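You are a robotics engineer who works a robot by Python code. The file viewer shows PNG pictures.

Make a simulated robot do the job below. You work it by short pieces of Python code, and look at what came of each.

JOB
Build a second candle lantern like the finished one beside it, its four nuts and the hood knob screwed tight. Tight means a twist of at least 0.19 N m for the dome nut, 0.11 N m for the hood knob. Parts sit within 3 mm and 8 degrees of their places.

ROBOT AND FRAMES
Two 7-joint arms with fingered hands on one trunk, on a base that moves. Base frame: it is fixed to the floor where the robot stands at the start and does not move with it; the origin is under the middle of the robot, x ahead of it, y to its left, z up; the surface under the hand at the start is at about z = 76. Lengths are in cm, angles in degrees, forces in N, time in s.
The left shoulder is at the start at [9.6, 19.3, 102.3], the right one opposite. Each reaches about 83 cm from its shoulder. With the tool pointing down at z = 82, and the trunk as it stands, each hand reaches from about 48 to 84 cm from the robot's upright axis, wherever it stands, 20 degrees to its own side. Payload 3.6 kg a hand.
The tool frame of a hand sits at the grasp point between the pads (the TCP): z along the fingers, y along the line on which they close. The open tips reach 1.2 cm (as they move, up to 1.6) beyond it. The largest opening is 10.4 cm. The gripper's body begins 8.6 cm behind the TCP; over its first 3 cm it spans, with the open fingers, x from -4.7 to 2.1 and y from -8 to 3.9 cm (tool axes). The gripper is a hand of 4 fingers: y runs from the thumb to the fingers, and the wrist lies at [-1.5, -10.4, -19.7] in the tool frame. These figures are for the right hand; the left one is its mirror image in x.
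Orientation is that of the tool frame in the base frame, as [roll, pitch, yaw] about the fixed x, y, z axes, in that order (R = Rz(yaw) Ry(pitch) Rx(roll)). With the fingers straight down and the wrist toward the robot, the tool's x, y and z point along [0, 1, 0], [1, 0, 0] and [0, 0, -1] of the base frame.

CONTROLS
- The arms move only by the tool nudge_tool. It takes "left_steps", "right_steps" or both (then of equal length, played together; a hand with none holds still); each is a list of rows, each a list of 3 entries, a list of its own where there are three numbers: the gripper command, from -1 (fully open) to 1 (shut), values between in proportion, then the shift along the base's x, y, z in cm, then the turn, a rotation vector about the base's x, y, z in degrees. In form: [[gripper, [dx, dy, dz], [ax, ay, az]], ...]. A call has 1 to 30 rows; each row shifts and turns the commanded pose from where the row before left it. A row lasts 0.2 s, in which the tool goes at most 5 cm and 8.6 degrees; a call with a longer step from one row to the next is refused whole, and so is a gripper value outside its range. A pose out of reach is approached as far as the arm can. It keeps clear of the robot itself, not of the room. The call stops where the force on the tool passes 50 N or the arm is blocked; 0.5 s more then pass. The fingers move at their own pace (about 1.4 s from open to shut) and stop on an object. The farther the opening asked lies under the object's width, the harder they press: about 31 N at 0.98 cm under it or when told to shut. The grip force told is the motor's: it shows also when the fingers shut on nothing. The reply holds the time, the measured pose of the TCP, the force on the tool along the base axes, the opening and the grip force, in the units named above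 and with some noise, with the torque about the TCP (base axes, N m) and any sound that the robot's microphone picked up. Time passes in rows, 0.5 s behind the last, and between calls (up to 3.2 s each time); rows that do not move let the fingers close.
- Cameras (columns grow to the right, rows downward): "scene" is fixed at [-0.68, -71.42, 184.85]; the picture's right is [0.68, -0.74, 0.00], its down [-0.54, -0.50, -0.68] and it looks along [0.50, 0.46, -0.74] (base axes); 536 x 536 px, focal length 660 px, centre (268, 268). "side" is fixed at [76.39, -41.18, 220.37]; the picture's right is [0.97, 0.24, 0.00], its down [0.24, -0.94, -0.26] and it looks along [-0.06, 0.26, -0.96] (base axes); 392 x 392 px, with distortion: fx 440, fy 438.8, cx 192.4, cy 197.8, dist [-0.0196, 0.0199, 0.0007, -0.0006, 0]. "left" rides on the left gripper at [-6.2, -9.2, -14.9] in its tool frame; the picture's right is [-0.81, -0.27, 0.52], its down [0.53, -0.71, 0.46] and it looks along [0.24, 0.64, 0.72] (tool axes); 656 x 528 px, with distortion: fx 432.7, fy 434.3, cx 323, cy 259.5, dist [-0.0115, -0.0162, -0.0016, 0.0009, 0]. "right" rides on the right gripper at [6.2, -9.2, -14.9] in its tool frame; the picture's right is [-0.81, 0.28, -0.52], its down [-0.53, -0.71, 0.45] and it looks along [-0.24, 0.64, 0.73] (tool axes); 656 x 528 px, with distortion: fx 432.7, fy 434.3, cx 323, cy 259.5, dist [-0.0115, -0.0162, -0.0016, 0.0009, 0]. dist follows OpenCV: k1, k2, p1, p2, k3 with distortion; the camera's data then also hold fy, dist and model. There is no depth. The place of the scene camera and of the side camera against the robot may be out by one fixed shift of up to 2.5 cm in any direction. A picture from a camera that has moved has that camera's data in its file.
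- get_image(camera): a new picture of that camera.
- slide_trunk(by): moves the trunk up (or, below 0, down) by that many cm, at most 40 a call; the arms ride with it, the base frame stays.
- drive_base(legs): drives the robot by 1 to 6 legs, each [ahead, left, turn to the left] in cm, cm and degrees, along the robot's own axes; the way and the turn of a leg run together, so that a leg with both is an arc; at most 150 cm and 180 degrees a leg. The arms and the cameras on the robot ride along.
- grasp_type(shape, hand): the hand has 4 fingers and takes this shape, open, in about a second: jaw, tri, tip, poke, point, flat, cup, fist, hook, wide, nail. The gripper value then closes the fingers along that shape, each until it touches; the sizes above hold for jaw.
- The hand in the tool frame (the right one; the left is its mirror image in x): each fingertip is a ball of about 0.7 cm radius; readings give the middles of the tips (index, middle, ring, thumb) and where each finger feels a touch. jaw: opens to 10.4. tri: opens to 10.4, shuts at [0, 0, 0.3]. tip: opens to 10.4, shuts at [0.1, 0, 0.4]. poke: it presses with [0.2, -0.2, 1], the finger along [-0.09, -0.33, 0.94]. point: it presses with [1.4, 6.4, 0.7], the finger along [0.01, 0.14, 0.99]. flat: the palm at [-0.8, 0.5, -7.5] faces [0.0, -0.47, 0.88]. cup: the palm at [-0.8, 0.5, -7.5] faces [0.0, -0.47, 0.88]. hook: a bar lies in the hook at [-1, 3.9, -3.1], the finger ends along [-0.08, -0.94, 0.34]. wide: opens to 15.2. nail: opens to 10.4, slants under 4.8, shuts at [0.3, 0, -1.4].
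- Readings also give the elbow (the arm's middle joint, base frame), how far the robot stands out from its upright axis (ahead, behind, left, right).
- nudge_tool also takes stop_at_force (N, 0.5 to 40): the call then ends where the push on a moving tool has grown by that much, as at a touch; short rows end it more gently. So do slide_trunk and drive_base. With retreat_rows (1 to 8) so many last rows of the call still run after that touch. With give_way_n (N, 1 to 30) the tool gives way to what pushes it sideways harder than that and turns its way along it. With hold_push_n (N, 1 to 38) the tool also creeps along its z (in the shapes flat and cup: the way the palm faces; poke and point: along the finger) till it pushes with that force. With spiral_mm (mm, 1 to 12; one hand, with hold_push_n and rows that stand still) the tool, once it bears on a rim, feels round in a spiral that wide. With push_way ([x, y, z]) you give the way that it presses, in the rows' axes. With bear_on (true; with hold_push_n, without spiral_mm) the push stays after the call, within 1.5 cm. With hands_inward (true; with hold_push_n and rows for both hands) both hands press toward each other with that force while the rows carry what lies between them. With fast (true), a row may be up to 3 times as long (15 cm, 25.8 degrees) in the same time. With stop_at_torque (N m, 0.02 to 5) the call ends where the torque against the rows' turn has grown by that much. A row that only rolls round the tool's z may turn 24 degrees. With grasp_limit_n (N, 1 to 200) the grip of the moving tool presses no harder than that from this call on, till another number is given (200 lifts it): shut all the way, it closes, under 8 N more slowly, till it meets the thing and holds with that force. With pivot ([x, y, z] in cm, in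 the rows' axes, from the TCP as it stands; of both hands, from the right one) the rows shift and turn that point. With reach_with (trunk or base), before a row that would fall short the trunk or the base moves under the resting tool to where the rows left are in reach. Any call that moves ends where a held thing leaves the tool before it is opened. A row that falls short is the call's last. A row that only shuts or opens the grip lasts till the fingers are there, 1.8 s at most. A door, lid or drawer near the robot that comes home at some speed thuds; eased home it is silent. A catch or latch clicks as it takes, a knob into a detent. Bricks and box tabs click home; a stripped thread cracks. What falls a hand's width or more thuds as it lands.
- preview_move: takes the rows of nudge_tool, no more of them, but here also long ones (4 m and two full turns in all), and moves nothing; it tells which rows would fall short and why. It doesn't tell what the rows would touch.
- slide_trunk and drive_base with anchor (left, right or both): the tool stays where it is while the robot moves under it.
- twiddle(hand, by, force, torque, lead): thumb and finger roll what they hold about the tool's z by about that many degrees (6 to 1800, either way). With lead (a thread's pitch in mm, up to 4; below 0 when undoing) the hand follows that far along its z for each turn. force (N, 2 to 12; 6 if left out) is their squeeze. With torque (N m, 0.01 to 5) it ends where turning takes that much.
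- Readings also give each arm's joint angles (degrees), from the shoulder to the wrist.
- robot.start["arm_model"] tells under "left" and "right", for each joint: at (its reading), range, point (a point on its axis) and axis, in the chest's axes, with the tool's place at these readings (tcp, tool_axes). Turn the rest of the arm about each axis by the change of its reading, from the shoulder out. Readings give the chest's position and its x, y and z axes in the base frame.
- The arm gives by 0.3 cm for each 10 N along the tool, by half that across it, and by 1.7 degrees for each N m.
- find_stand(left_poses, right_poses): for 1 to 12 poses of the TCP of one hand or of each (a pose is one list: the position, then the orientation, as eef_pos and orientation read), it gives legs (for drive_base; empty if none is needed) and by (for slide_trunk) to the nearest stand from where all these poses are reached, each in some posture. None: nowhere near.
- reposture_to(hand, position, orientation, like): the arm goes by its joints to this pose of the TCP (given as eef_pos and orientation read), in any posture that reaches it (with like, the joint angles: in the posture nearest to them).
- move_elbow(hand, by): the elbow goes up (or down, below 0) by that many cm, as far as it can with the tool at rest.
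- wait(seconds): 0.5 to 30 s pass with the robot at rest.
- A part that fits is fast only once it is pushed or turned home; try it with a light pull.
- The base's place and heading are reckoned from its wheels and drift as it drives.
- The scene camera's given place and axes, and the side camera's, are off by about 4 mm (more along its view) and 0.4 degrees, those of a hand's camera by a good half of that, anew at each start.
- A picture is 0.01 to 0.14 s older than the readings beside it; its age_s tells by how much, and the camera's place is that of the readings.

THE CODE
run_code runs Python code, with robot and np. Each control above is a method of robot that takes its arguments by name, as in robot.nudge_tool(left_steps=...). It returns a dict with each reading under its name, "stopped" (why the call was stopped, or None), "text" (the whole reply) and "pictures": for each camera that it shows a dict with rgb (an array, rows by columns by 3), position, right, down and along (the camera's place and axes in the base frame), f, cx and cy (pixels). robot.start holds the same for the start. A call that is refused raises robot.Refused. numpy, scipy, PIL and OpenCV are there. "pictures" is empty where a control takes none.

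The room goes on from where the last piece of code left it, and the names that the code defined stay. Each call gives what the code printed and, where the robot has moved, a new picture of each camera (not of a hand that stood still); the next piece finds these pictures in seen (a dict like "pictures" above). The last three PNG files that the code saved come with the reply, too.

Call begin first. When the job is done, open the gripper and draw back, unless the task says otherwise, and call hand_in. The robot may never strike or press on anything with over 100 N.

Request:
begin()

```text
The code runs in /workdir/runs/start0.
time_s: 0.0
left_eef_pos: [53.71, 24.88, 100.51]
left_orientation: [-180.0, 0.0, 90.0]
left_contact_force: [-0.5, -0.2, 0.1]
left_moment: [0.02, 0.01, 0.02]
left_gripper_width: 10.37
left_finger_force: 0.1
left_shape: jaw
left_fingertips: [[-0.68, 5.76, 0.25], [1.08, 5.92, 0.45], [2.85, 6.02, -0.07], [0.01, -5.9, 0.14]]
left_joint angles: [109.5, 46.1, -28.0, 110.8, 60.9, -115.2, 38.2]
left_elbow: [31.6, 40.89, 97.74]
right_eef_pos: [47.94, -17.32, 109.32]
right_orientation: [180.0, 0.0, 90.0]
right_contact_force: [-0.6, -0.1, -0.5]
right_moment: [-0.02, 0.0, 0.03]
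right_gripper_width: 10.36
right_finger_force: 0.0
right_shape: jaw
right_fingertips: [[0.55, 5.75, 0.31], [-1.14, 5.87, 0.33], [-2.75, 5.92, 0.03], [0.01, -5.95, 0.19]]
right_joint angles: [141.6, 45.3, -52.4, 111.4, -97.6, 115.2, -120.7]
right_elbow: [31.85, -39.95, 110.23]
trunk travel left (down, up): [-25.0, 28.6]
robot x, y, heading: [0.31, -0.07, 0.0]
stands out: [61.4, 29.2, 48.7, 47.5]
chest position: [7.96, 0.06, 103.42]
chest axes: [[0.8012, 0.0, -0.5984], [0.0, 1.0, 0.0], [0.5984, 0.0, 0.8012]]
at 0 s; pictures: scene, right, left, side
```

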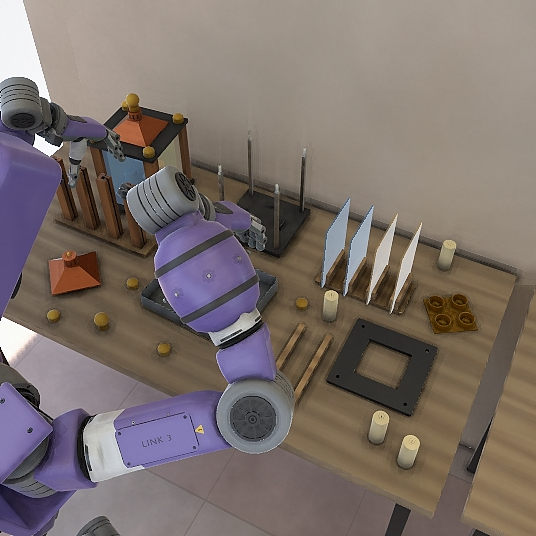

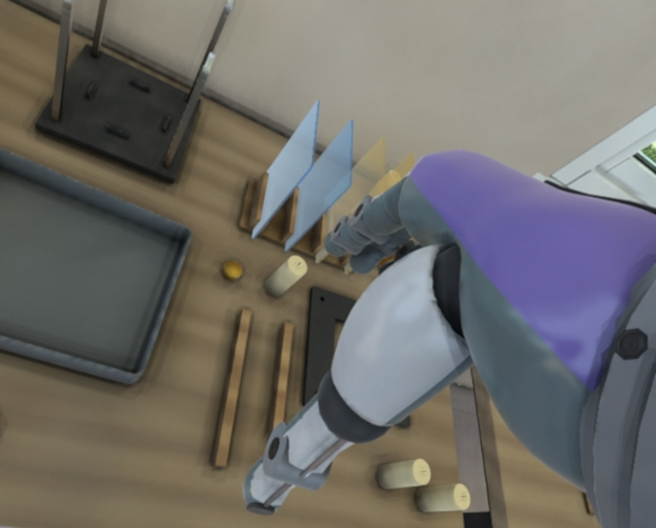

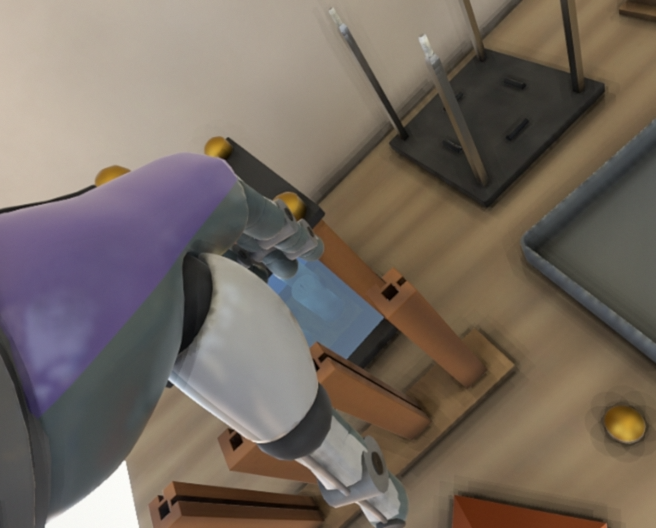

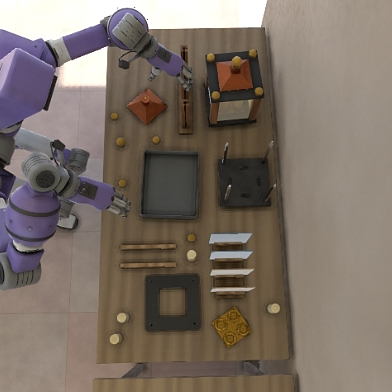

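```python
import numpy as np, cv2, os
from PIL import Image
st=robot.start
print(st.keys())
for k,v in st['pictures'].items():
    print(k,{a:(b if a!='rgb' else b.shape) for a,b in v.items()})
print(st['arm_model'])
def save(img,name,box=None,s=3):
    if box is not None:
        x0,y0,x1,y1=box; img=img[y0:y1,x0:x1]
    im=cv2.resize(img,None,fx=s,fy=s,interpolation=cv2.INTER_CUBIC)
    Image.fromarray(im).save(name)
P=st['pictures']
save(P['scene']['rgb'],'a.png',(20,70,320,370),4)
save(P['scene']['rgb'],'b.png',(220,110,520,490),3)
save(P['side']['rgb'],'c.png',(90,20,310,370),4)
```

```text
dict_keys(['stopped', 'text', 'time_s', 'left_eef_pos', 'left_orientation', 'left_contact_force', 'left_moment', 'left_gripper_width', 'left_finger_force', 'left_shape', 'left_fingertips', 'left_joint angles', 'left_elbow', 'right_eef_pos', 'right_orientation', 'right_contact_force', 'right_moment', 'right_gripper_width', 'right_finger_force', 'right_shape', 'right_fingertips', 'right_joint angles', 'right_elbow', 'trunk travel left (down, up)', 'robot x, y, heading', 'stands out', 'chest position', 'chest axes', 'pictures', 'arm_model'])
scene {'position': array([ -0.68, -71.42, 184.85]), 'right': array([ 0.6771, -0.7359,  0.    ]), 'down': array([-0.5421, -0.4988, -0.6763]), 'along': array([ 0.4977,  0.4579, -0.7366]), 'f': 660.1, 'cx': 268.0, 'cy': 268.0, 'age_s': 0.041, 'rgb': (536, 536, 3)}
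right {'position': array([ 38.63, -11.08, 124.24]), 'right': array([ 0.2753, -0.8093,  0.5188]), 'down': array([-0.713 , -0.5339, -0.4545]), 'along': array([ 0.6449, -0.2448, -0.7241]), 'f': 432.7, 'cx': 323.0, 'cy': 259.5, 'fy': 434.3, 'dist': array([-0.0115, -0.0162, -0.0016,  0.0009,  0.    ]), 'model': 'radial', 'age_s': 0.022, 'rgb': (528, 656, 3)}
left {'position': array([ 44.51,  18.57, 115.31]), 'right': array([-0.2736, -0.8106, -0.5177]), 'down': array([-0.7146,  0.5316, -0.4547]), 'along': array([ 0.6439,  0.2455, -0.7247]), 'f': 432.7, 'cx': 323.0, 'cy': 259.5, 'fy': 434.3, 'dist': array([-0.0115, -0.0162, -0.0016,  0.0009,  0.    ]), 'model': 'radial', 'age_s': 0.046, 'rgb': (528, 656, 3)}
side {'position': array([ 76.39, -41.18, 220.37]), 'right': array([0.9696, 0.2448, 0.    ]), 'down': array([ 0.2361, -0.935 , -0.2645]), 'along': array([-0.0648,  0.2565, -0.9644]), 'f': 440.0, 'cx': 192.4, 'cy': 197.8, 'fy': 438.8, 'dist': array([-0.0196,  0.0199,  0.0007, -0.0006,  0.    ]), 'model': 'radial', 'age_s': 0.028, 'rgb': (392, 392, 3)}
{'left': {'at': [109.46, 46.15, -27.97, 110.79, 60.9, -115.17, 38.23], 'range': [[-66.0, 170.0], [-23.0, 147.0], [-147.0, 147.0], [2.0, 144.0], [-164.0, 164.0], [-115.0, 115.0], [-172.0, 172.0]], 'point': [[2.0, 12.46, 0.0], [2.0, 19.26, 0.0], [8.11, 26.01, 2.16], [22.45, 40.81, 9.96], [22.33, 37.28, 18.96], [18.24, 26.32, 34.66], [23.52, 26.32, 33.12]], 'axis': [[0.0, -1.0, 0.0], [-0.3332, 0.0, 0.9429], [-0.6532, -0.7211, -0.2308], [0.7568, -0.6119, -0.23], [0.2088, 0.5597, -0.802], [-0.1732, -0.7859, -0.5936], [-0.9599, -0.0001, 0.2802]], 'slides': [False, False, False, False, False, False, False], 'tcp': [38.41, 24.82, 25.1], 'tool_axes': [[-0.0003, 1.0, -0.0005], [0.8015, 0.0005, 0.598], [0.598, -0.0002, -0.8015]]}, 'right':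 {'at': [141.58, 45.31, -52.36, 111.42, -97.56, 115.16, -120.74], 'range': [[-66.0, 170.0], [-23.0, 147.0], [-147.0, 147.0], [2.0, 144.0], [-164.0, 164.0], [-115.0, 115.0], [-172.0, 172.0]], 'point': [[2.0, -12.46, 0.0], [2.0, -19.26, 0.0], [6.09, -25.92, 5.16], [15.26, -39.82, 19.58], [13.74, -33.98, 27.14], [8.26, -18.74, 38.16], [13.55, -18.74, 36.62]], 'axis': [[0.0, -1.0, 0.0], [0.7835, 0.0, -0.6214], [0.437, -0.7109, 0.551], [-0.8902, -0.4295, 0.1519], [-0.2794, 0.7781, 0.5626], [-0.2396, 0.5109, -0.8256], [0.9604, 0.0, -0.2788]], 'slides': [False, False, False, False, False, False, False], 'tcp': [28.44, -17.25, 28.62], 'tool_axes': [[0.0, 1.0, -0.0003], [0.8006, 0.0002, 0.5992], [0.5992, -0.0002, -0.8006]]}}
at 0 s; pictures: a.png, b.png, c.png
```

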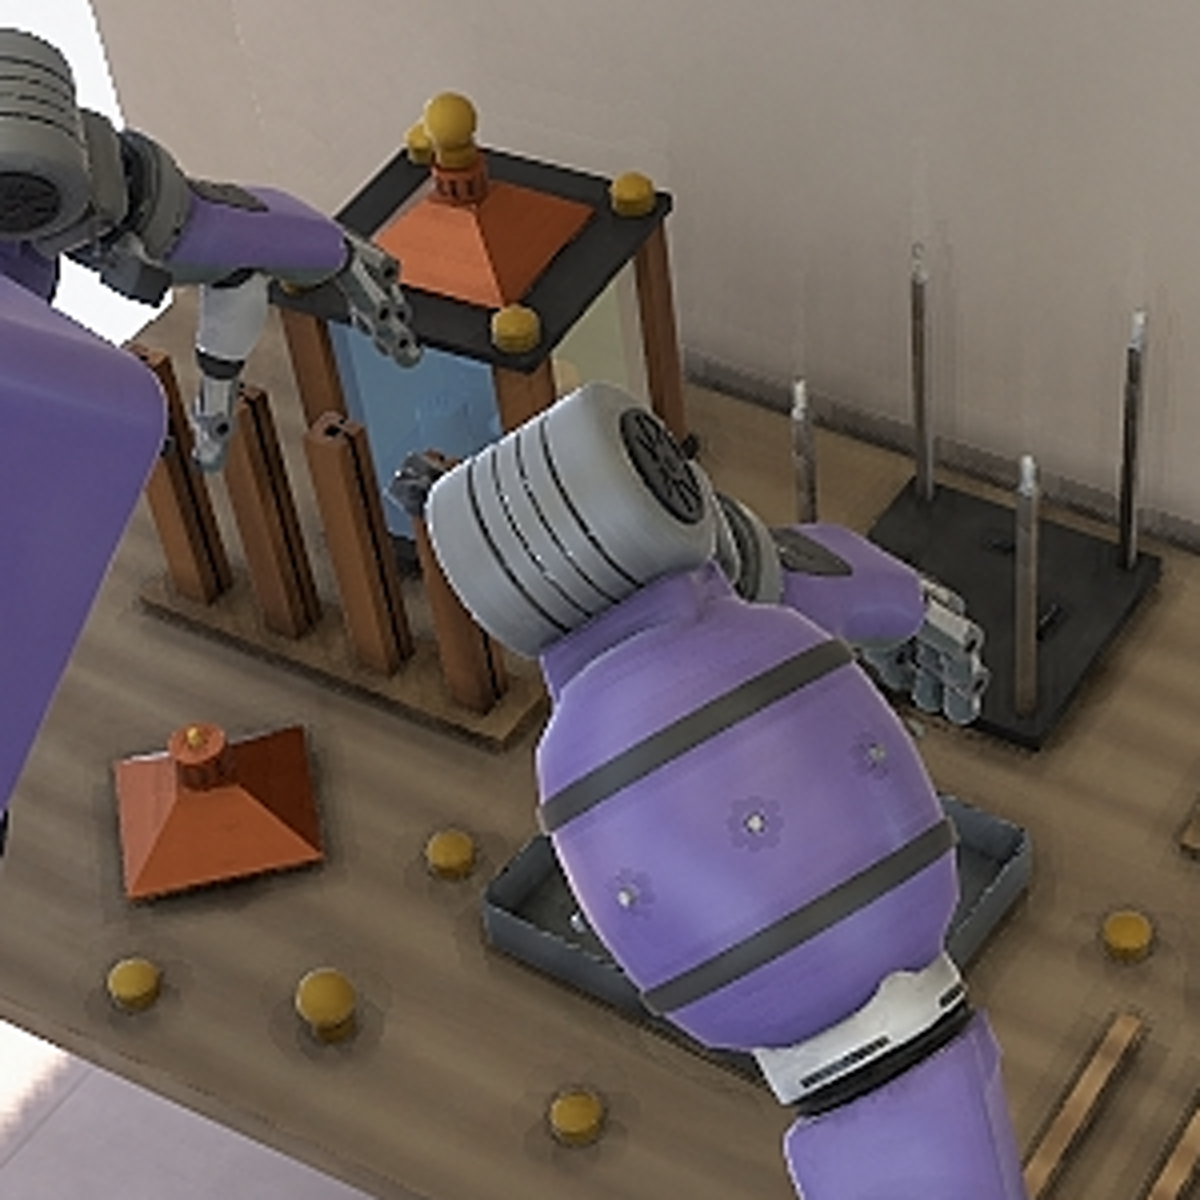

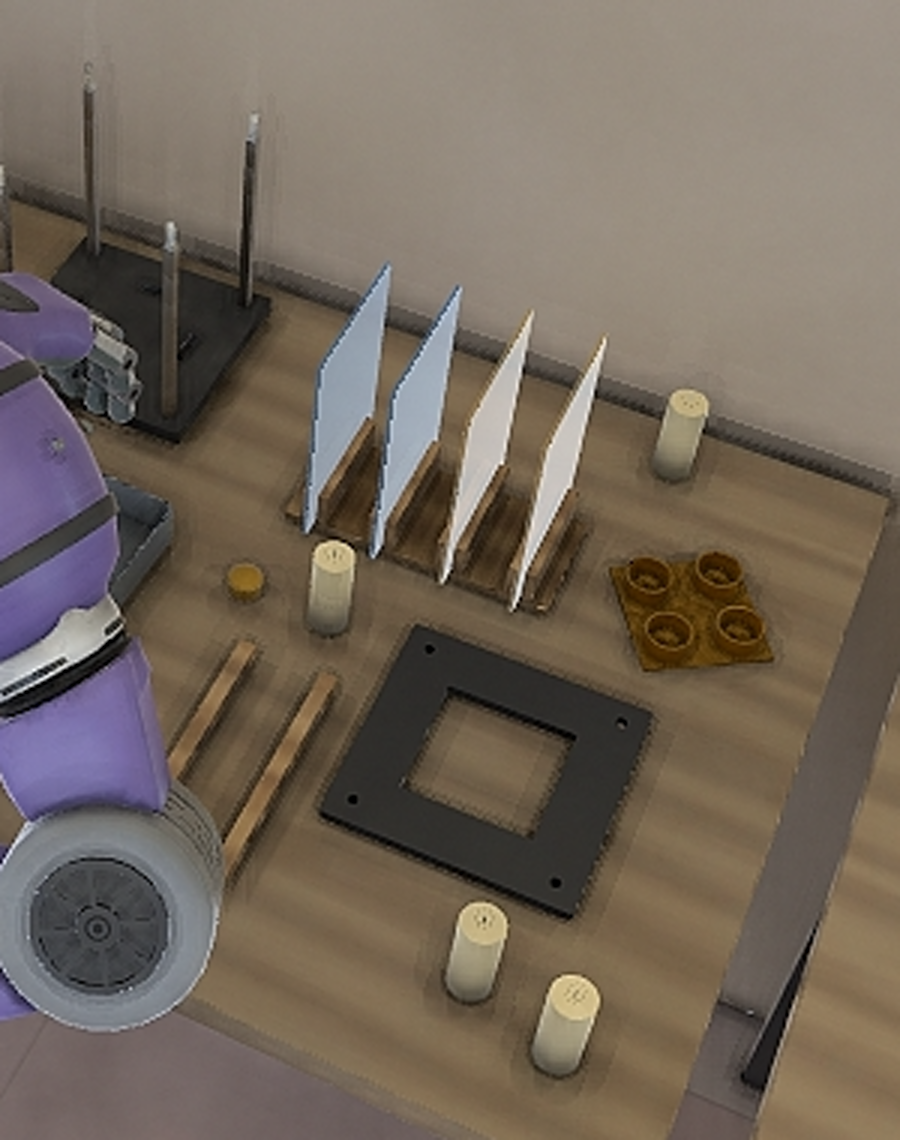

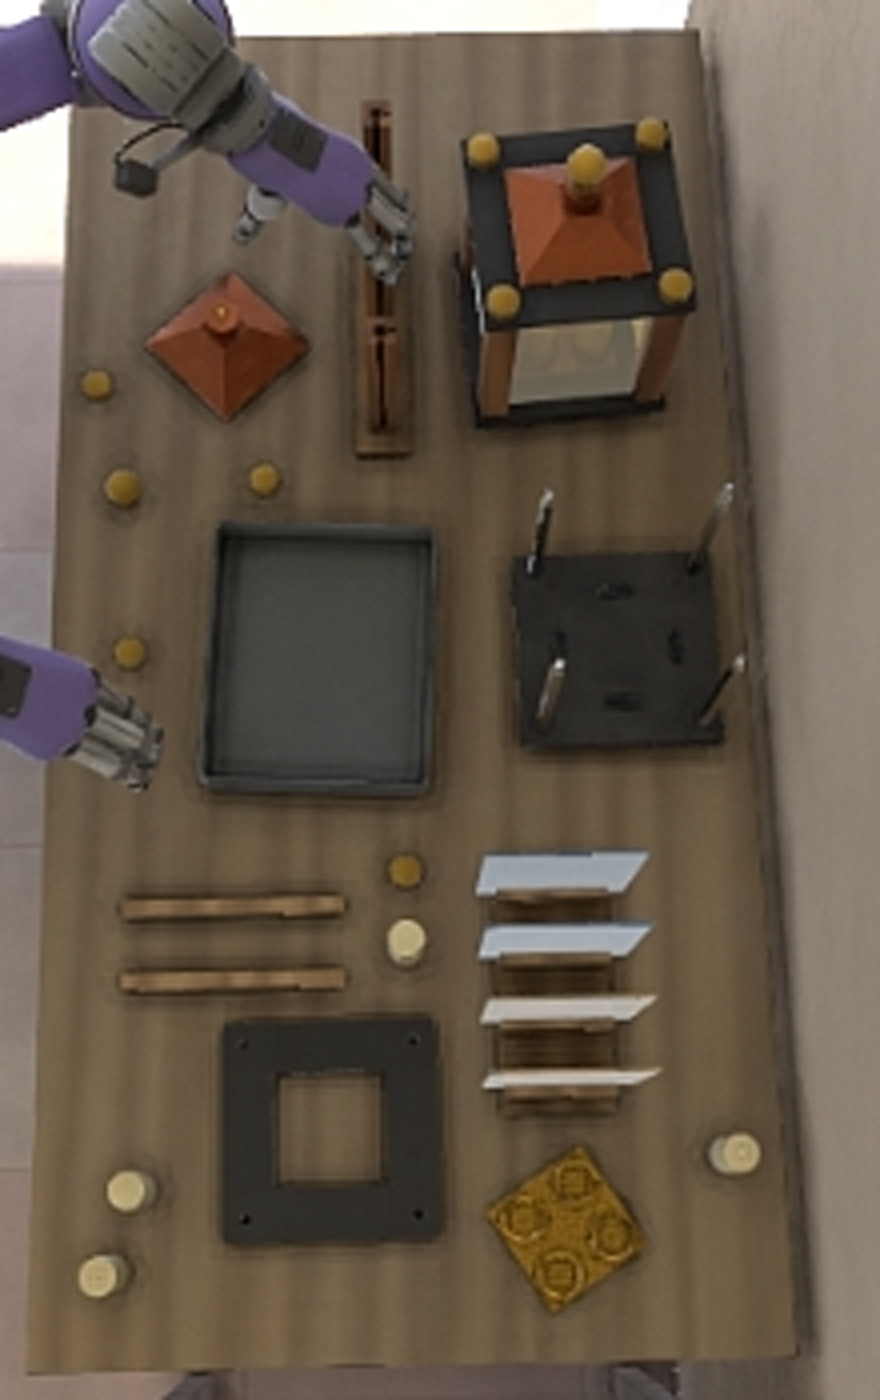

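```python
import time
from scipy.spatial.transform import Rotation as Rot
np.set_printoptions(precision=2,suppress=True,linewidth=160)
def camK(c):
    return np.array([[c['f'],0,c['cx']],[0,c.get('fy',c['f']),c['cy']],[0,0,1.]]), np.array(c.get('dist',np.zeros(5)),float)
def camR(c): return np.array([c['right'],c['down'],c['along']],float)
def ray(c,uv):
    K,d=camK(c)
    p=cv2.undistortPoints(np.array([[uv]],float),K,d)[0,0]
    v=camR(c).T@np.array([p[0],p[1],1.]); return np.array(c['position'],float),v/np.linalg.norm(v)
def onz(c,uv,z):
    o,v=ray(c,uv); return o+v*(z-o[2])/v[2]
def proj(c,X):
    X=np.atleast_2d(np.array(X,float)); K,d=camK(c)
    Y=(X-np.array(c['position']))@camR(c).T
    uv,_=cv2.projectPoints(Y,np.zeros(3),np.zeros(3),K,d); return uv[:,0,:]
def tri(obs):
    A=np.zeros((3,3));b=np.zeros(3)
    for c,uv in obs:
        o,v=ray(c,uv);M=np.eye(3)-np.outer(v,v);A+=M;b+=M@o
    X=np.linalg.solve(A,b)
    return X,[np.round(proj(c,X)[0]-np.array(uv),1) for c,uv in obs]
S=P['side'];C=P['scene']
def sd(u,v): return (90+u/4-0.375,20+v/4-0.375)
def ca(u,v): return (20+u/4-0.375,70+v/4-0.375)
def cb(u,v): return (220+u/3-1/3,110+v/3-1/3)
pairs={'rodtop FL':(sd(548,492),ca(800,380)),'rodtop BL':(sd(729,486),ca(918,245)),'rodtop FR':(sd(558,660),ca(1028,457)),'rodtop BR':(sd(740,658),ca(1138,312)),
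'knob fin':(sd(586,163),ca(450,118)),'nutfin FR':(sd(503,300),ca(516,326)),'nutfin BR':(sd(675,285),ca(632,192)),
'nut1':(sd(96,384),ca(134,982)),'knob':(sd(123,487),ca(326,996)),'nut2':(sd(264,479),ca(450,853)),'nut3':(sd(129,652),ca(577,1115)),'nut4':(sd(406,870),ca(1127,934)),
'hoodtop':(sd(221,312),ca(195,737)),'candle1':(sd(406,938),cb(334,555)),'candle2':(sd(128,1190),cb(483,918)),'candle3':(sd(100,1276),cb(576,993)),'candle4':(sd(741,1153),cb(689,404)),
'fh1':(sd(244,1043),cb(353,799)),'fh2':(sd(414,1040),cb(430,649)),'fh3':(sd(418,1215),cb(622,722)),'fh4':(sd(245,1219),cb(556,883)),
'basecorner FR':(sd(521,745),ca(1036,738)),'basecornerBR':(sd(722,742),ca(1160,560)),
'pane1 back top':(sd(649,852),cb(388,263)),'pane4 back top':(sd(661,1070),cb(606,335)),
}
for k,(a,b) in pairs.items():
    print(k,*tri([(S,a),(C,b)]))
```

```text
rodtop FL [73.86 11.08 96.65] [array([-0., -0.]), array([ 0., -0.])]
rodtop BL [87.06 15.06 96.35] [array([-0., -0.]), array([ 0.1, -0. ])]
rodtop FR [77.6  -1.71 96.38] [array([0. , 0.2]), array([-0.3, -0.2])]
rodtop BR [90.52  1.76 96.58] [array([-0. , -0.1]), array([ 0.1, -0. ])]
knob fin [ 70.84  34.76 103.74] [array([0.1, 0.3]), array([-0.4, -0.2])]
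nutfin FR [66.85 26.01 96.44] [array([0. , 0.2]), array([-0.2, -0.2])]
nutfin BR [79.6  30.71 96.36] [array([-0.,  0.]), array([-0. , -0.1])]
nut1 [32.09 19.59 76.99] [array([0. , 0.1]), array([-0.2, -0.1])]
knob [37.7  10.12 78.68] [array([-0. , -0.1]), array([0.1, 0. ])]
nut2 [49.02 14.49 76.89] [array([-0.,  0.]), array([-0.1, -0.1])]
nut3 [42.12 -3.74 76.93] [array([0. , 0.1]), array([-0.2, -0.1])]
nut4 [ 69.67 -16.24  76.79] [array([0. , 0.1]), array([-0.2, -0.1])]
hoodtop [42.37 26.35 82.74] [array([0. , 0.1]), array([-0.2, -0.1])]
candle1 [ 71.26 -22.51  83.16] [array([-0. , -0.1]), array([ 0.1, -0. ])]
candle2 [ 55.66 -46.14  83.17] [array([-0., -0.]), array([-0., -0.])]
candle3 [ 55.41 -52.69  82.99] [array([0. , 0.3]), array([-0.5, -0.2])]
candle4 [ 99.96 -32.2   82.87] [array([0. , 0.1]), array([-0.2, -0.1])]
fh1 [ 60.52 -33.18  76.79] [array([0. , 0.3]), array([-0.5, -0.2])]
fh2 [ 73.69 -29.52  76.71] [array([0. , 0.1]), array([-0.1, -0.1])]
fh3 [ 77.33 -42.65  76.87] [array([0. , 0.1]), array([-0.2, -0.1])]
fh4 [ 64.26 -46.33  76.75] [array([0. , 0.3]), array([-0.6, -0.2])]
basecorner FR [76.41 -3.73 77.75] [array([-0.,  0.]), array([-0., -0.])]
basecornerBR [92.67  0.79 77.48] [array([-0.1, -0.2]), array([0.3, 0.1])]
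pane1 back top [ 87.36 -13.4   93.31] [array([-0., -0.]), array([ 0., -0.])]
pane4 back top [ 91.52 -28.62  93.29] [array([-0.,  0.]), array([-0.1, -0.1])]
at 0 s; pictures: none, as the robot has not moved
```

```python
LAST={'r':st}
def upd(r):
    LAST['r']=r; return r
def pose(h,r=None):
    r=r or LAST['r']
    return np.array(r[h+'_eef_pos'],float), Rot.from_euler('xyz',r[h+'_orientation'],degrees=True).as_matrix()
def eul(R): return Rot.from_matrix(R).as_euler('xyz',degrees=True)
def Rz(a): return Rot.from_euler('z',a,degrees=True).as_matrix()
def Ry(a): return Rot.from_euler('y',a,degrees=True).as_matrix()
def Rx(a): return Rot.from_euler('x',a,degrees=True).as_matrix()
RD=np.array([[0,1,0],[1,0,0],[0,0,-1.]])
def Rdown(yaw,pitch=0,roll=0):
    # pitch>0: fingers lean forward (wrist back); roll about forward axis
    return Rz(yaw)@Ry(-pitch)@Rx(roll)@RD
G={'left':-1.0,'right':-1.0}
def show(h,r=None):
    r=r or LAST['r']
    print(h,'pos',r[h+'_eef_pos'],'ori',r[h+'_orientation'],'F',r[h+'_contact_force'],'M',r[h+'_moment'],'w',r[h+'_gripper_width'],'gf',r[h+'_finger_force'],'stop',r.get('stopped'))
def mkrows(h,p,R,g,step,astep,p0=None,R0=None):
    if p0 is None: p0,R0=pose(h)
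    p=p0 if p is None else np.array(p,float); R=R0 if R is None else R
    rv=Rot.from_matrix(R@R0.T).as_rotvec(degrees=True); d=p-p0
    n=int(max(1,np.ceil(np.linalg.norm(d)/step),np.ceil(np.linalg.norm(rv)/astep)))
    return [[float(g),(d/n).tolist(),(rv/n).tolist()] for _ in range(n)]
def nud(h,rows,**kw):
    r=None
    for i in range(0,len(rows),30):
        r=upd(robot.nudge_tool(**{h+'_steps':rows[i:i+30]},**kw))
        G[h]=rows[min(i+29,len(rows)-1)][0]
        if r['stopped']: break
    return r
def go(h,p=None,R=None,g=None,step=3,astep=7,v=True,**kw):
    g=G[h] if g is None else g
    r=nud(h,mkrows(h,p,R,g,step,astep),**kw)
    if v or r['stopped']: show(h)
    return r
def prev(h,p=None,R=None):
    rows=mkrows(h,p,R,G[h],10,20)
    r=robot.preview_move(**{h+'_steps':rows}); return r['text']
r=upd(robot.slide_trunk(by=15)); print(r['text'])
```

```text
time_s: 2.4
left_eef_pos: [53.89, 24.81, 115.43]
left_orientation: [-179.9, 0.1, 90.0]
left_contact_force: [-0.2, -0.4, -0.4]
left_moment: [-0.03, -0.01, 0.0]
left_gripper_width: 10.37
left_finger_force: 0.0
left_shape: jaw
left_fingertips: [[-0.68, 5.76, 0.25], [1.08, 5.92, 0.45], [2.85, 6.02, -0.07], [0.01, -5.9, 0.14]]
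left_joint angles: [102.2, 41.9, -27.5, 104.4, 56.2, -115.1, 33.6]
left_elbow: [31.09, 39.13, 112.34]
right_eef_pos: [47.91, -17.33, 124.29]
right_orientation: [-179.9, 0.0, 90.0]
right_contact_force: [-0.5, 0.6, 0.0]
right_moment: [-0.06, 0.02, -0.01]
right_gripper_width: 10.36
right_finger_force: 0.1
right_shape: jaw
right_fingertips: [[0.55, 5.75, 0.31], [-1.14, 5.87, 0.33], [-2.75, 5.92, 0.03], [0.01, -5.95, 0.19]]
right_joint angles: [133.3, 43.3, -53.7, 105.6, -100.7, 113.8, -125.0]
right_elbow: [30.26, -39.13, 124.35]
trunk travel left (down, up): [-40.0, 13.6]
robot x, y, heading: [0.31, -0.07, 0.0]
stands out: [61.4, 26.0, 46.9, 46.7]
chest position: [5.36, 0.04, 117.55]
chest axes: [[0.8804, 0.0, -0.4743], [0.0, 1.0, 0.0001], [0.4743, -0.0001, 0.8804]]
at 2 s; pictures: scene, right, left, side
```

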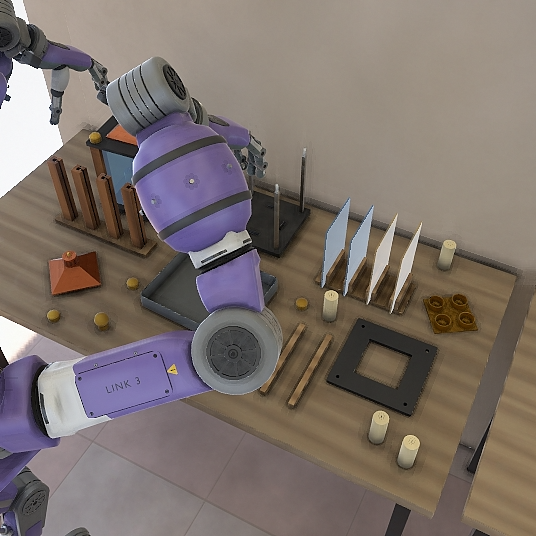

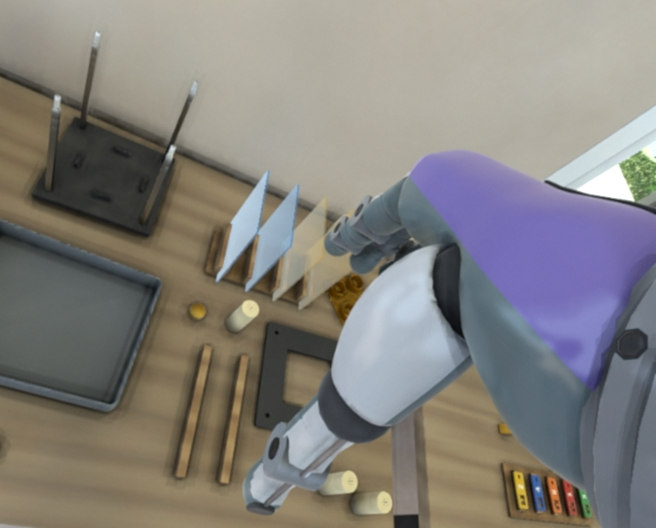

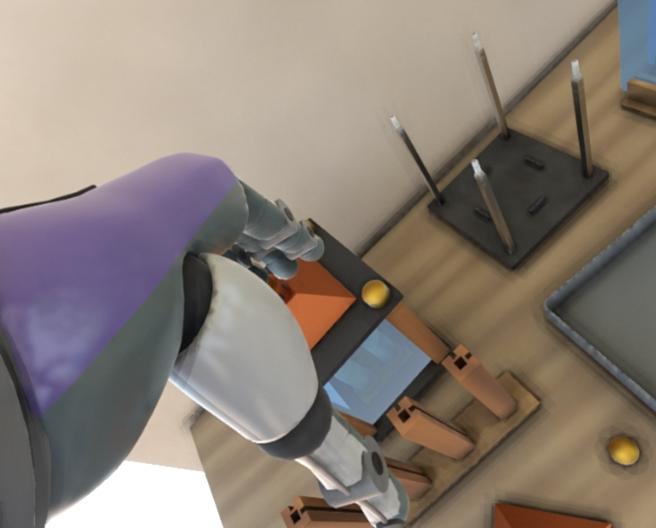

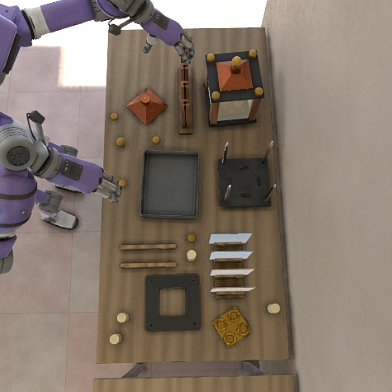

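```python
print(prev('left',[52,50,110],Rdown(0,5))[:600])
print(prev('right',[66,0,112],Rdown(25,10))[:600])
```

```text
every row is in reach
left fingertips at the last pose, as now bent (base frame): [[57.7, 49.4, 110.4], [57.8, 51.1, 110.3], [57.9, 52.8, 110.7], [46.0, 50.0, 109.4]]
every row is in reach
right fingertips at the last pose, as now bent (base frame): [[71.0, 3.1, 112.8], [71.8, 1.6, 112.7], [72.5, 0.0, 113.1], [60.8, -2.3, 110.8]]
at 2 s; pictures: scene, side
```

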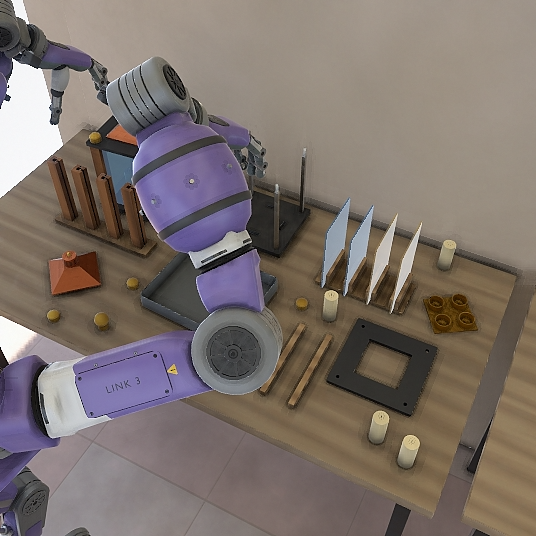

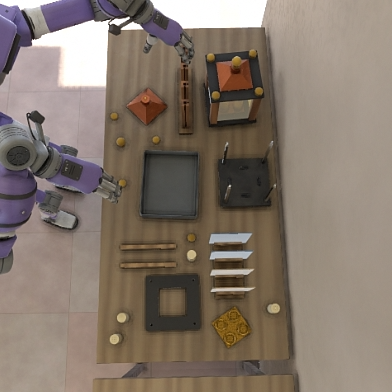

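```python
V={}
def snap(h,name=None):
    r=robot.get_image(camera=h)
    c=r['pictures'][h]
    if h in('left','right') and h+'_eef_pos' in r:
        c['tp'],c['tR']=pose(h,r)
    elif h in('left','right'):
        c['tp'],c['tR']=pose(h)
    if name: V[name]=c
    return c
go('left',[52,50,110],Rdown(0,5)); go('right',[66,0,112],Rdown(25,10))
r=robot.get_image(camera='left'); print(r.keys())
snap('left','L1');snap('right','R1')
```

```text
left pos [51.94, 50.2, 110.19] ori [175.0, -0.2, 89.8] F [-0.4, -0.1, 0.7] M [0.0, 0.03, -0.03] w 10.37 gf 0.0 stop None
right pos [66.05, 0.15, 111.97] ori [170.1, 0.0, 114.7] F [-0.6, 1.0, 0.7] M [0.02, -0.01, 0.05] w 10.39 gf 0.1 stop None
dict_keys(['stopped', 'text', 'taken', 'pictures'])
at 7 s; pictures: scene, right, left, side
```

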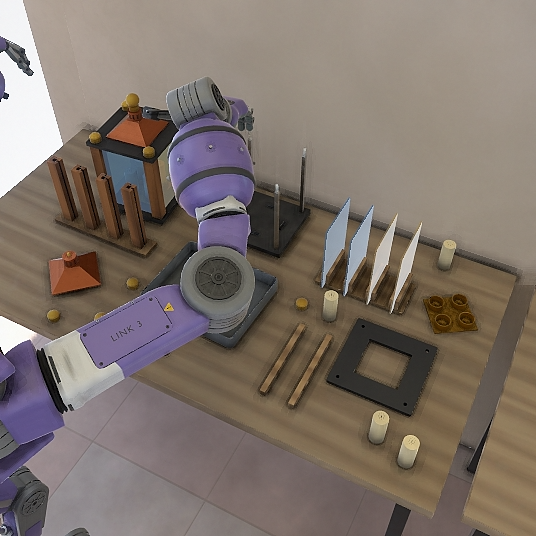

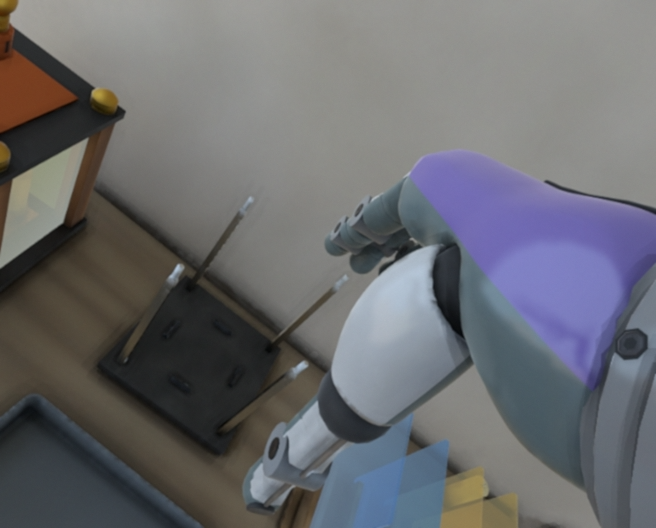

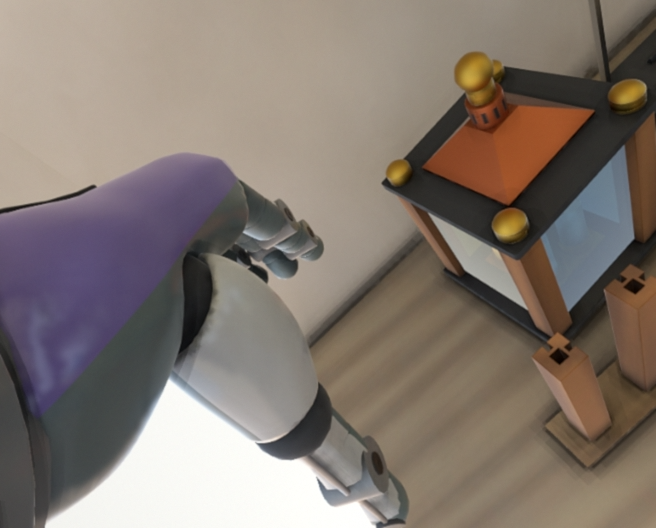

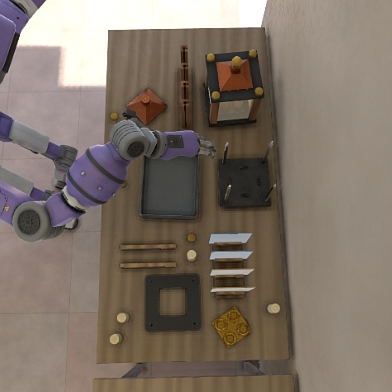

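```python
def enh(img):
    f=img.astype(float); lo=np.percentile(f,1); hi=np.percentile(f,99.5)
    return np.clip((f-lo)/(hi-lo)*255,0,255).astype(np.uint8)
def crop(c,name,box,s=4,e=False,grid=0):
    img=c['rgb'] if isinstance(c,dict) else c
    x0,y0,x1,y1=[int(round(t)) for t in box]
    x0=max(x0,0);y0=max(y0,0)
    im=img[y0:y1,x0:x1]
    if e: im=enh(im)
    im=cv2.resize(im,None,fx=s,fy=s,interpolation=cv2.INTER_CUBIC)
    if grid:
        im=im.copy()
        for x in range((x0//grid+1)*grid,x1,grid):
            X=int((x-x0+.5)*s); cv2.line(im,(X,0),(X,8),(0,255,0),1); cv2.putText(im,str(x),(X+2,18),0,0.4,(0,255,0),1)
        for y in range((y0//grid+1)*grid,y1,grid):
            Y=int((y-y0+.5)*s); cv2.line(im,(0,Y),(8,Y),(0,255,0),1); cv2.putText(im,str(y),(10,Y+4),0,0.4,(0,255,0),1)
    if name: Image.fromarray(im).save(name)
    return im
crop(V['L1'],'a.png',(420,130,656,400),4,True)
crop(seen['side'],'b.png',(195,40,275,135),10,True)
crop(seen['scene'],'c.png',(80,90,190,230),7,True)
```

```text
at 7 s; pictures: a.png, b.png, c.png
```

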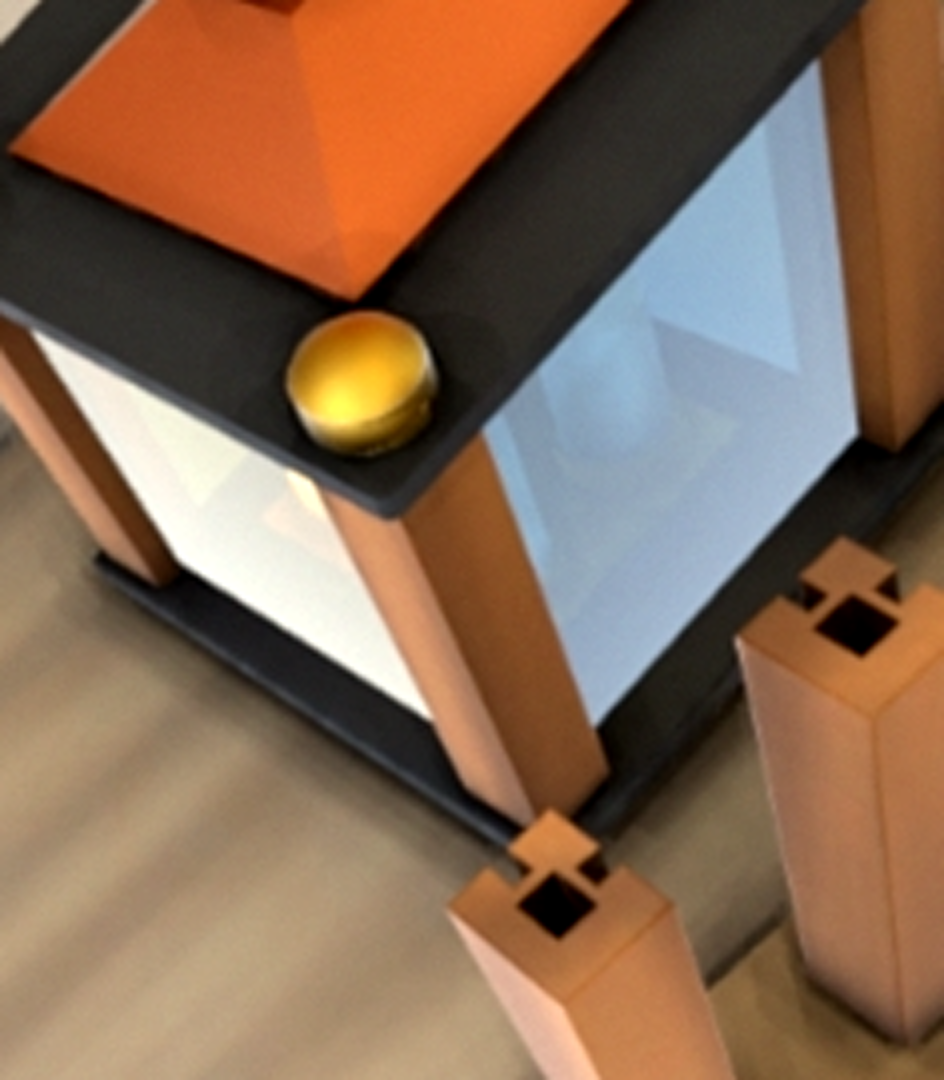

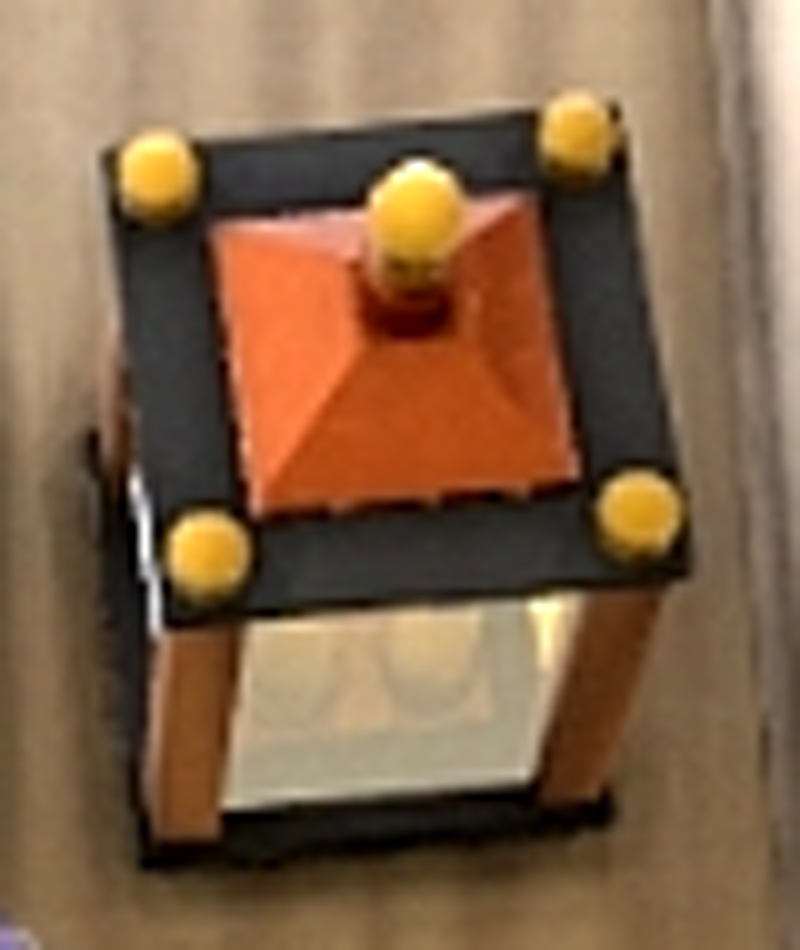

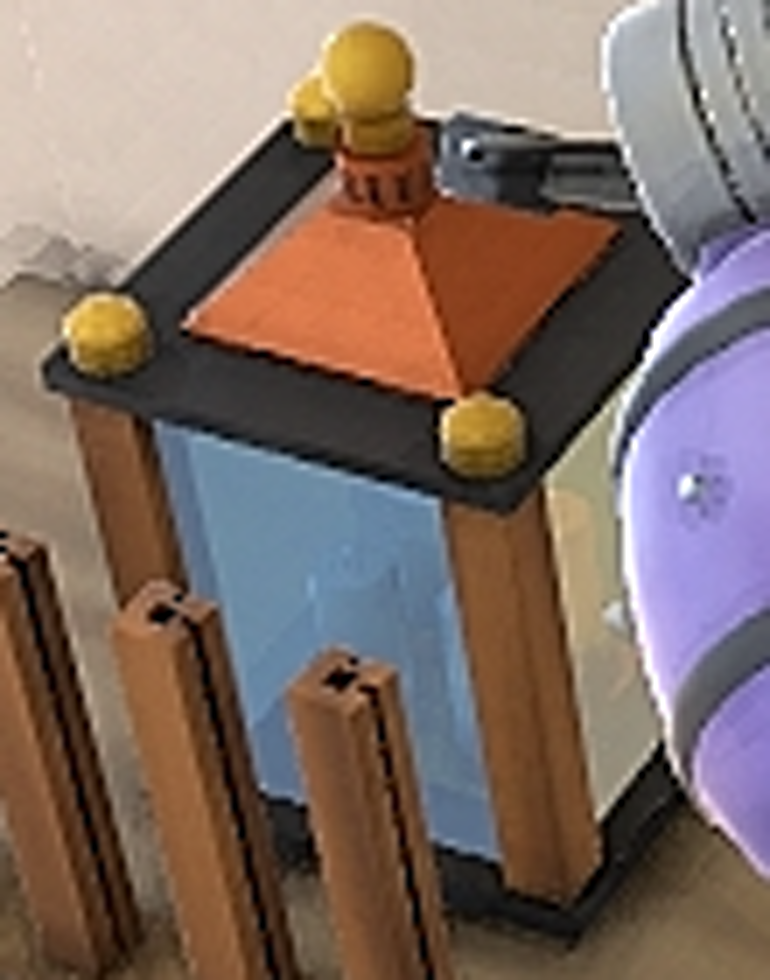

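```python
TH=15.5
def T(u,v,z,th=None):
    return Rz(TH if th is None else th)@np.array([u,v,z],float)
def Ti(p): return Rz(TH).T@np.array(p,float)
for n,uv in {'front L':sd(70,100),'front R':sd(27,1370),'back L':sd(699,31),'back R':sd(797,1357)}.items():
    print(n,Ti(onz(S,uv,76)))
for k,(a,b) in pairs.items(): print(k,Ti(tri([(S,a),(C,b)])[0]))
def pl(p,R): return list(map(float,p))+list(map(float,eul(R)))
for h in ('right','left'):
  for poses in ([pl(T(87.7,-9,97),Rdown(TH)),pl(T(87.7,-22.5,97),Rdown(TH)),pl(T(74.2,-9,97),Rdown(TH)),pl(T(74.2,-22.5,97),Rdown(TH))],
              [pl(T(87.7,-9,113),Rdown(TH)),pl(T(87.7,-9,92),Rdown(TH))],
              [pl(T(83,-16,82),Rdown(TH)),pl(T(83,-16,108),Rdown(TH))]):
    r=robot.find_stand(**{h+'_poses':poses}); print(h,{k:v for k,v in r.items() if k not in('pictures','text')})
rs=[robot.wait(seconds=0.5) for i in range(6)]
print(np.array([x['right_eef_pos']+x['right_orientation'] for x in rs]))
upd(rs[-1]);
```

```text
front L [32.75 40.36 76.  ]
front R [ 32.63 -72.6   76.  ]
back L [92.62 46.61 76.  ]
back R [ 92.22 -73.06  76.  ]
rodtop FL [74.13 -9.06 96.65]
rodtop BL [87.92 -8.75 96.35]
rodtop FR [ 74.32 -22.39  96.38]
rodtop BR [ 87.7  -22.5   96.58]
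knob fin [ 77.55  14.56 103.74]
nutfin FR [71.37  7.2  96.44]
nutfin BR [84.91  8.32 96.36]
nut1 [36.16 10.3  76.99]
knob [39.03 -0.32 78.68]
nut2 [51.11  0.86 76.89]
nut3 [ 39.58 -14.86  76.93]
nut4 [ 62.79 -34.27  76.79]
hoodtop [47.87 14.07 82.74]
candle1 [ 62.65 -40.74  83.16]
candle2 [ 41.3  -59.33  83.17]
candle3 [ 39.31 -65.58  82.99]
candle4 [ 87.72 -57.75  82.87]
fh1 [ 49.45 -48.14  76.79]
fh2 [ 63.12 -48.14  76.71]
fh3 [ 63.12 -61.76  76.87]
fh4 [ 49.54 -61.82  76.75]
basecorner FR [ 72.63 -24.01  77.75]
basecornerBR [ 89.51 -24.    77.48]
pane1 back top [ 80.6  -36.26  93.31]
pane4 back top [ 80.54 -52.03  93.29]
right {'stopped': None, 'legs': [[30.0, 7.5, 0.0]], 'by': 0.0}
right {'stopped': None, 'legs': [[30.0, 15.0, 0.0]], 'by': 0.0}
right {'stopped': None, 'legs': [[22.5, 15.0, 0.0]], 'by': 0.0}
left {'stopped': None, 'legs': [[30.0, 0.0, 0.0]], 'by': 0.0}
left {'stopped': None, 'legs': [[30.0, 0.0, 0.0]], 'by': 0.0}
left {'stopped': None, 'legs': [[22.5, -7.5, 0.0]], 'by': 0.0}
[[ 65.99   0.05 111.81 169.8   -0.1  114.7 ]
 [ 65.99   0.05 111.81 169.9   -0.1  114.7 ]
 [ 65.99   0.04 111.81 169.9   -0.1  114.7 ]
 [ 65.99   0.05 111.81 169.9   -0.1  114.7 ]
 [ 65.99   0.05 111.81 169.9   -0.1  114.7 ]
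 [ 65.99   0.05 111.81 169.9   -0.1  114.7 ]]
at 10 s; pictures: scene, side
```

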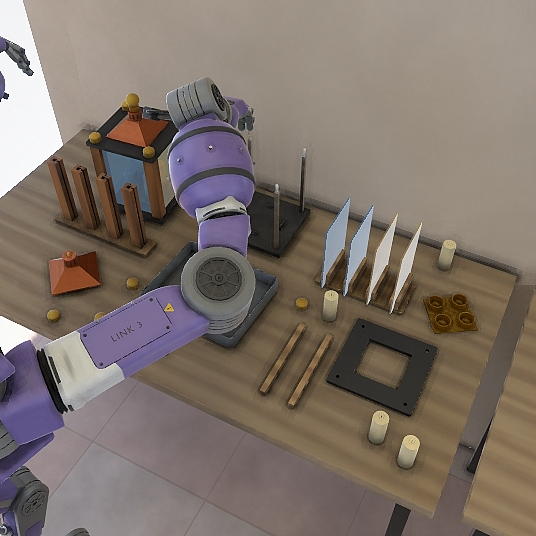

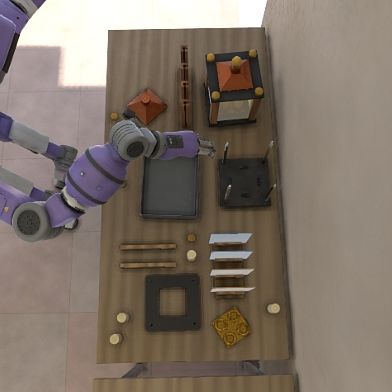

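```python
AM=st['arm_model']
def fk(h,q,full=False):
    m=AM[h]; R=np.eye(3); t=np.zeros(3); pts=[];axs=[]
    for i in range(7):
        a=np.array(m['axis'][i]);a=a/np.linalg.norm(a); p=np.array(m['point'][i])
        pts.append(R@p+t); axs.append(R@a)
        Ri=Rot.from_rotvec(a*np.radians(q[i]-m['at'][i])).as_matrix()
        t=R@(p-Ri@p)+t; R=R@Ri
    P_=R@np.array(m['tcp'])+t; RR=R@np.array(m['tool_axes']).T
    return (P_,RR,np.array(pts),np.array(axs)) if full else (P_,RR)
def chest(r=None):
    r=r or LAST['r']; return np.array(r['chest position'],float),np.array(r['chest axes'],float).T
for h in('left','right'):
    cp,cR=chest(); p,R=fk(h,LAST['r'][h+'_joint angles']); print(cR@p+cp,eul(cR@R),pose(h)[0],LAST['r'][h+'_joint angles'])
print(LAST['r']['text'])
crop(seen['scene'],'a.png',(0,300,220,536),4)
crop(seen['side'],'b.png',(0,60,150,290),4)
```

```text
[ 51.85  50.36 110.26] [175.09  -0.29  89.89] [ 51.94  50.15 110.19] [81.1, 77.2, -21.0, 86.6, 77.7, -79.9, 1.0]
[ 65.97   0.09 111.95] [169.94  -0.17 114.62] [ 65.99   0.05 111.81] [120.6, 21.3, -69.8, 78.0, -116.4, 70.5, -148.2]
time_s: 10.1
left_eef_pos: [51.94, 50.15, 110.19]
left_orientation: [175.1, -0.3, 89.9]
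left_contact_force: [-0.4, 0.2, 0.0]
left_mean force: [0.36, 0.17, -0.29]
left_moment: [0.01, 0.01, 0.03]
left_gripper_width: 10.37
left_finger_force: 0.0
left_shape: jaw
left_fingertips: [[-0.68, 5.76, 0.25], [1.08, 5.92, 0.45], [2.85, 6.02, -0.07], [0.01, -5.9, 0.14]]
left_joint angles: [81.1, 77.2, -21.0, 86.6, 77.7, -79.9, 1.0]
left_elbow: [15.17, 49.27, 114.44]
right_eef_pos: [65.99, 0.05, 111.81]
right_orientation: [169.9, -0.1, 114.7]
right_contact_force: [0.4, -0.9, 0.7]
right_mean force: [-0.08, -0.21, -0.19]
right_moment: [0.03, 0.0, 0.0]
right_gripper_width: 10.39
right_finger_force: 0.0
right_shape: jaw
right_fingertips: [[0.55, 5.75, 0.31], [-1.14, 5.87, 0.33], [-2.75, 5.92, 0.03], [0.01, -5.95, 0.19]]
right_joint angles: [120.6, 21.3, -69.8, 78.0, -116.4, 70.5, -148.2]
right_elbow: [37.3, -28.24, 119.3]
trunk travel left (down, up): [-40.0, 13.6]
robot x, y, heading: [0.31, -0.07, 0.0]
stands out: [73.6, 26.0, 57.9, 35.6]
chest position: [5.18, 0.11, 117.87]
chest axes: [[0.8823, 0.0, -0.4707], [0.0, 1.0, 0.0], [0.4707, 0.0, 0.8823]]
at 10 s; pictures: a.png, b.png
```

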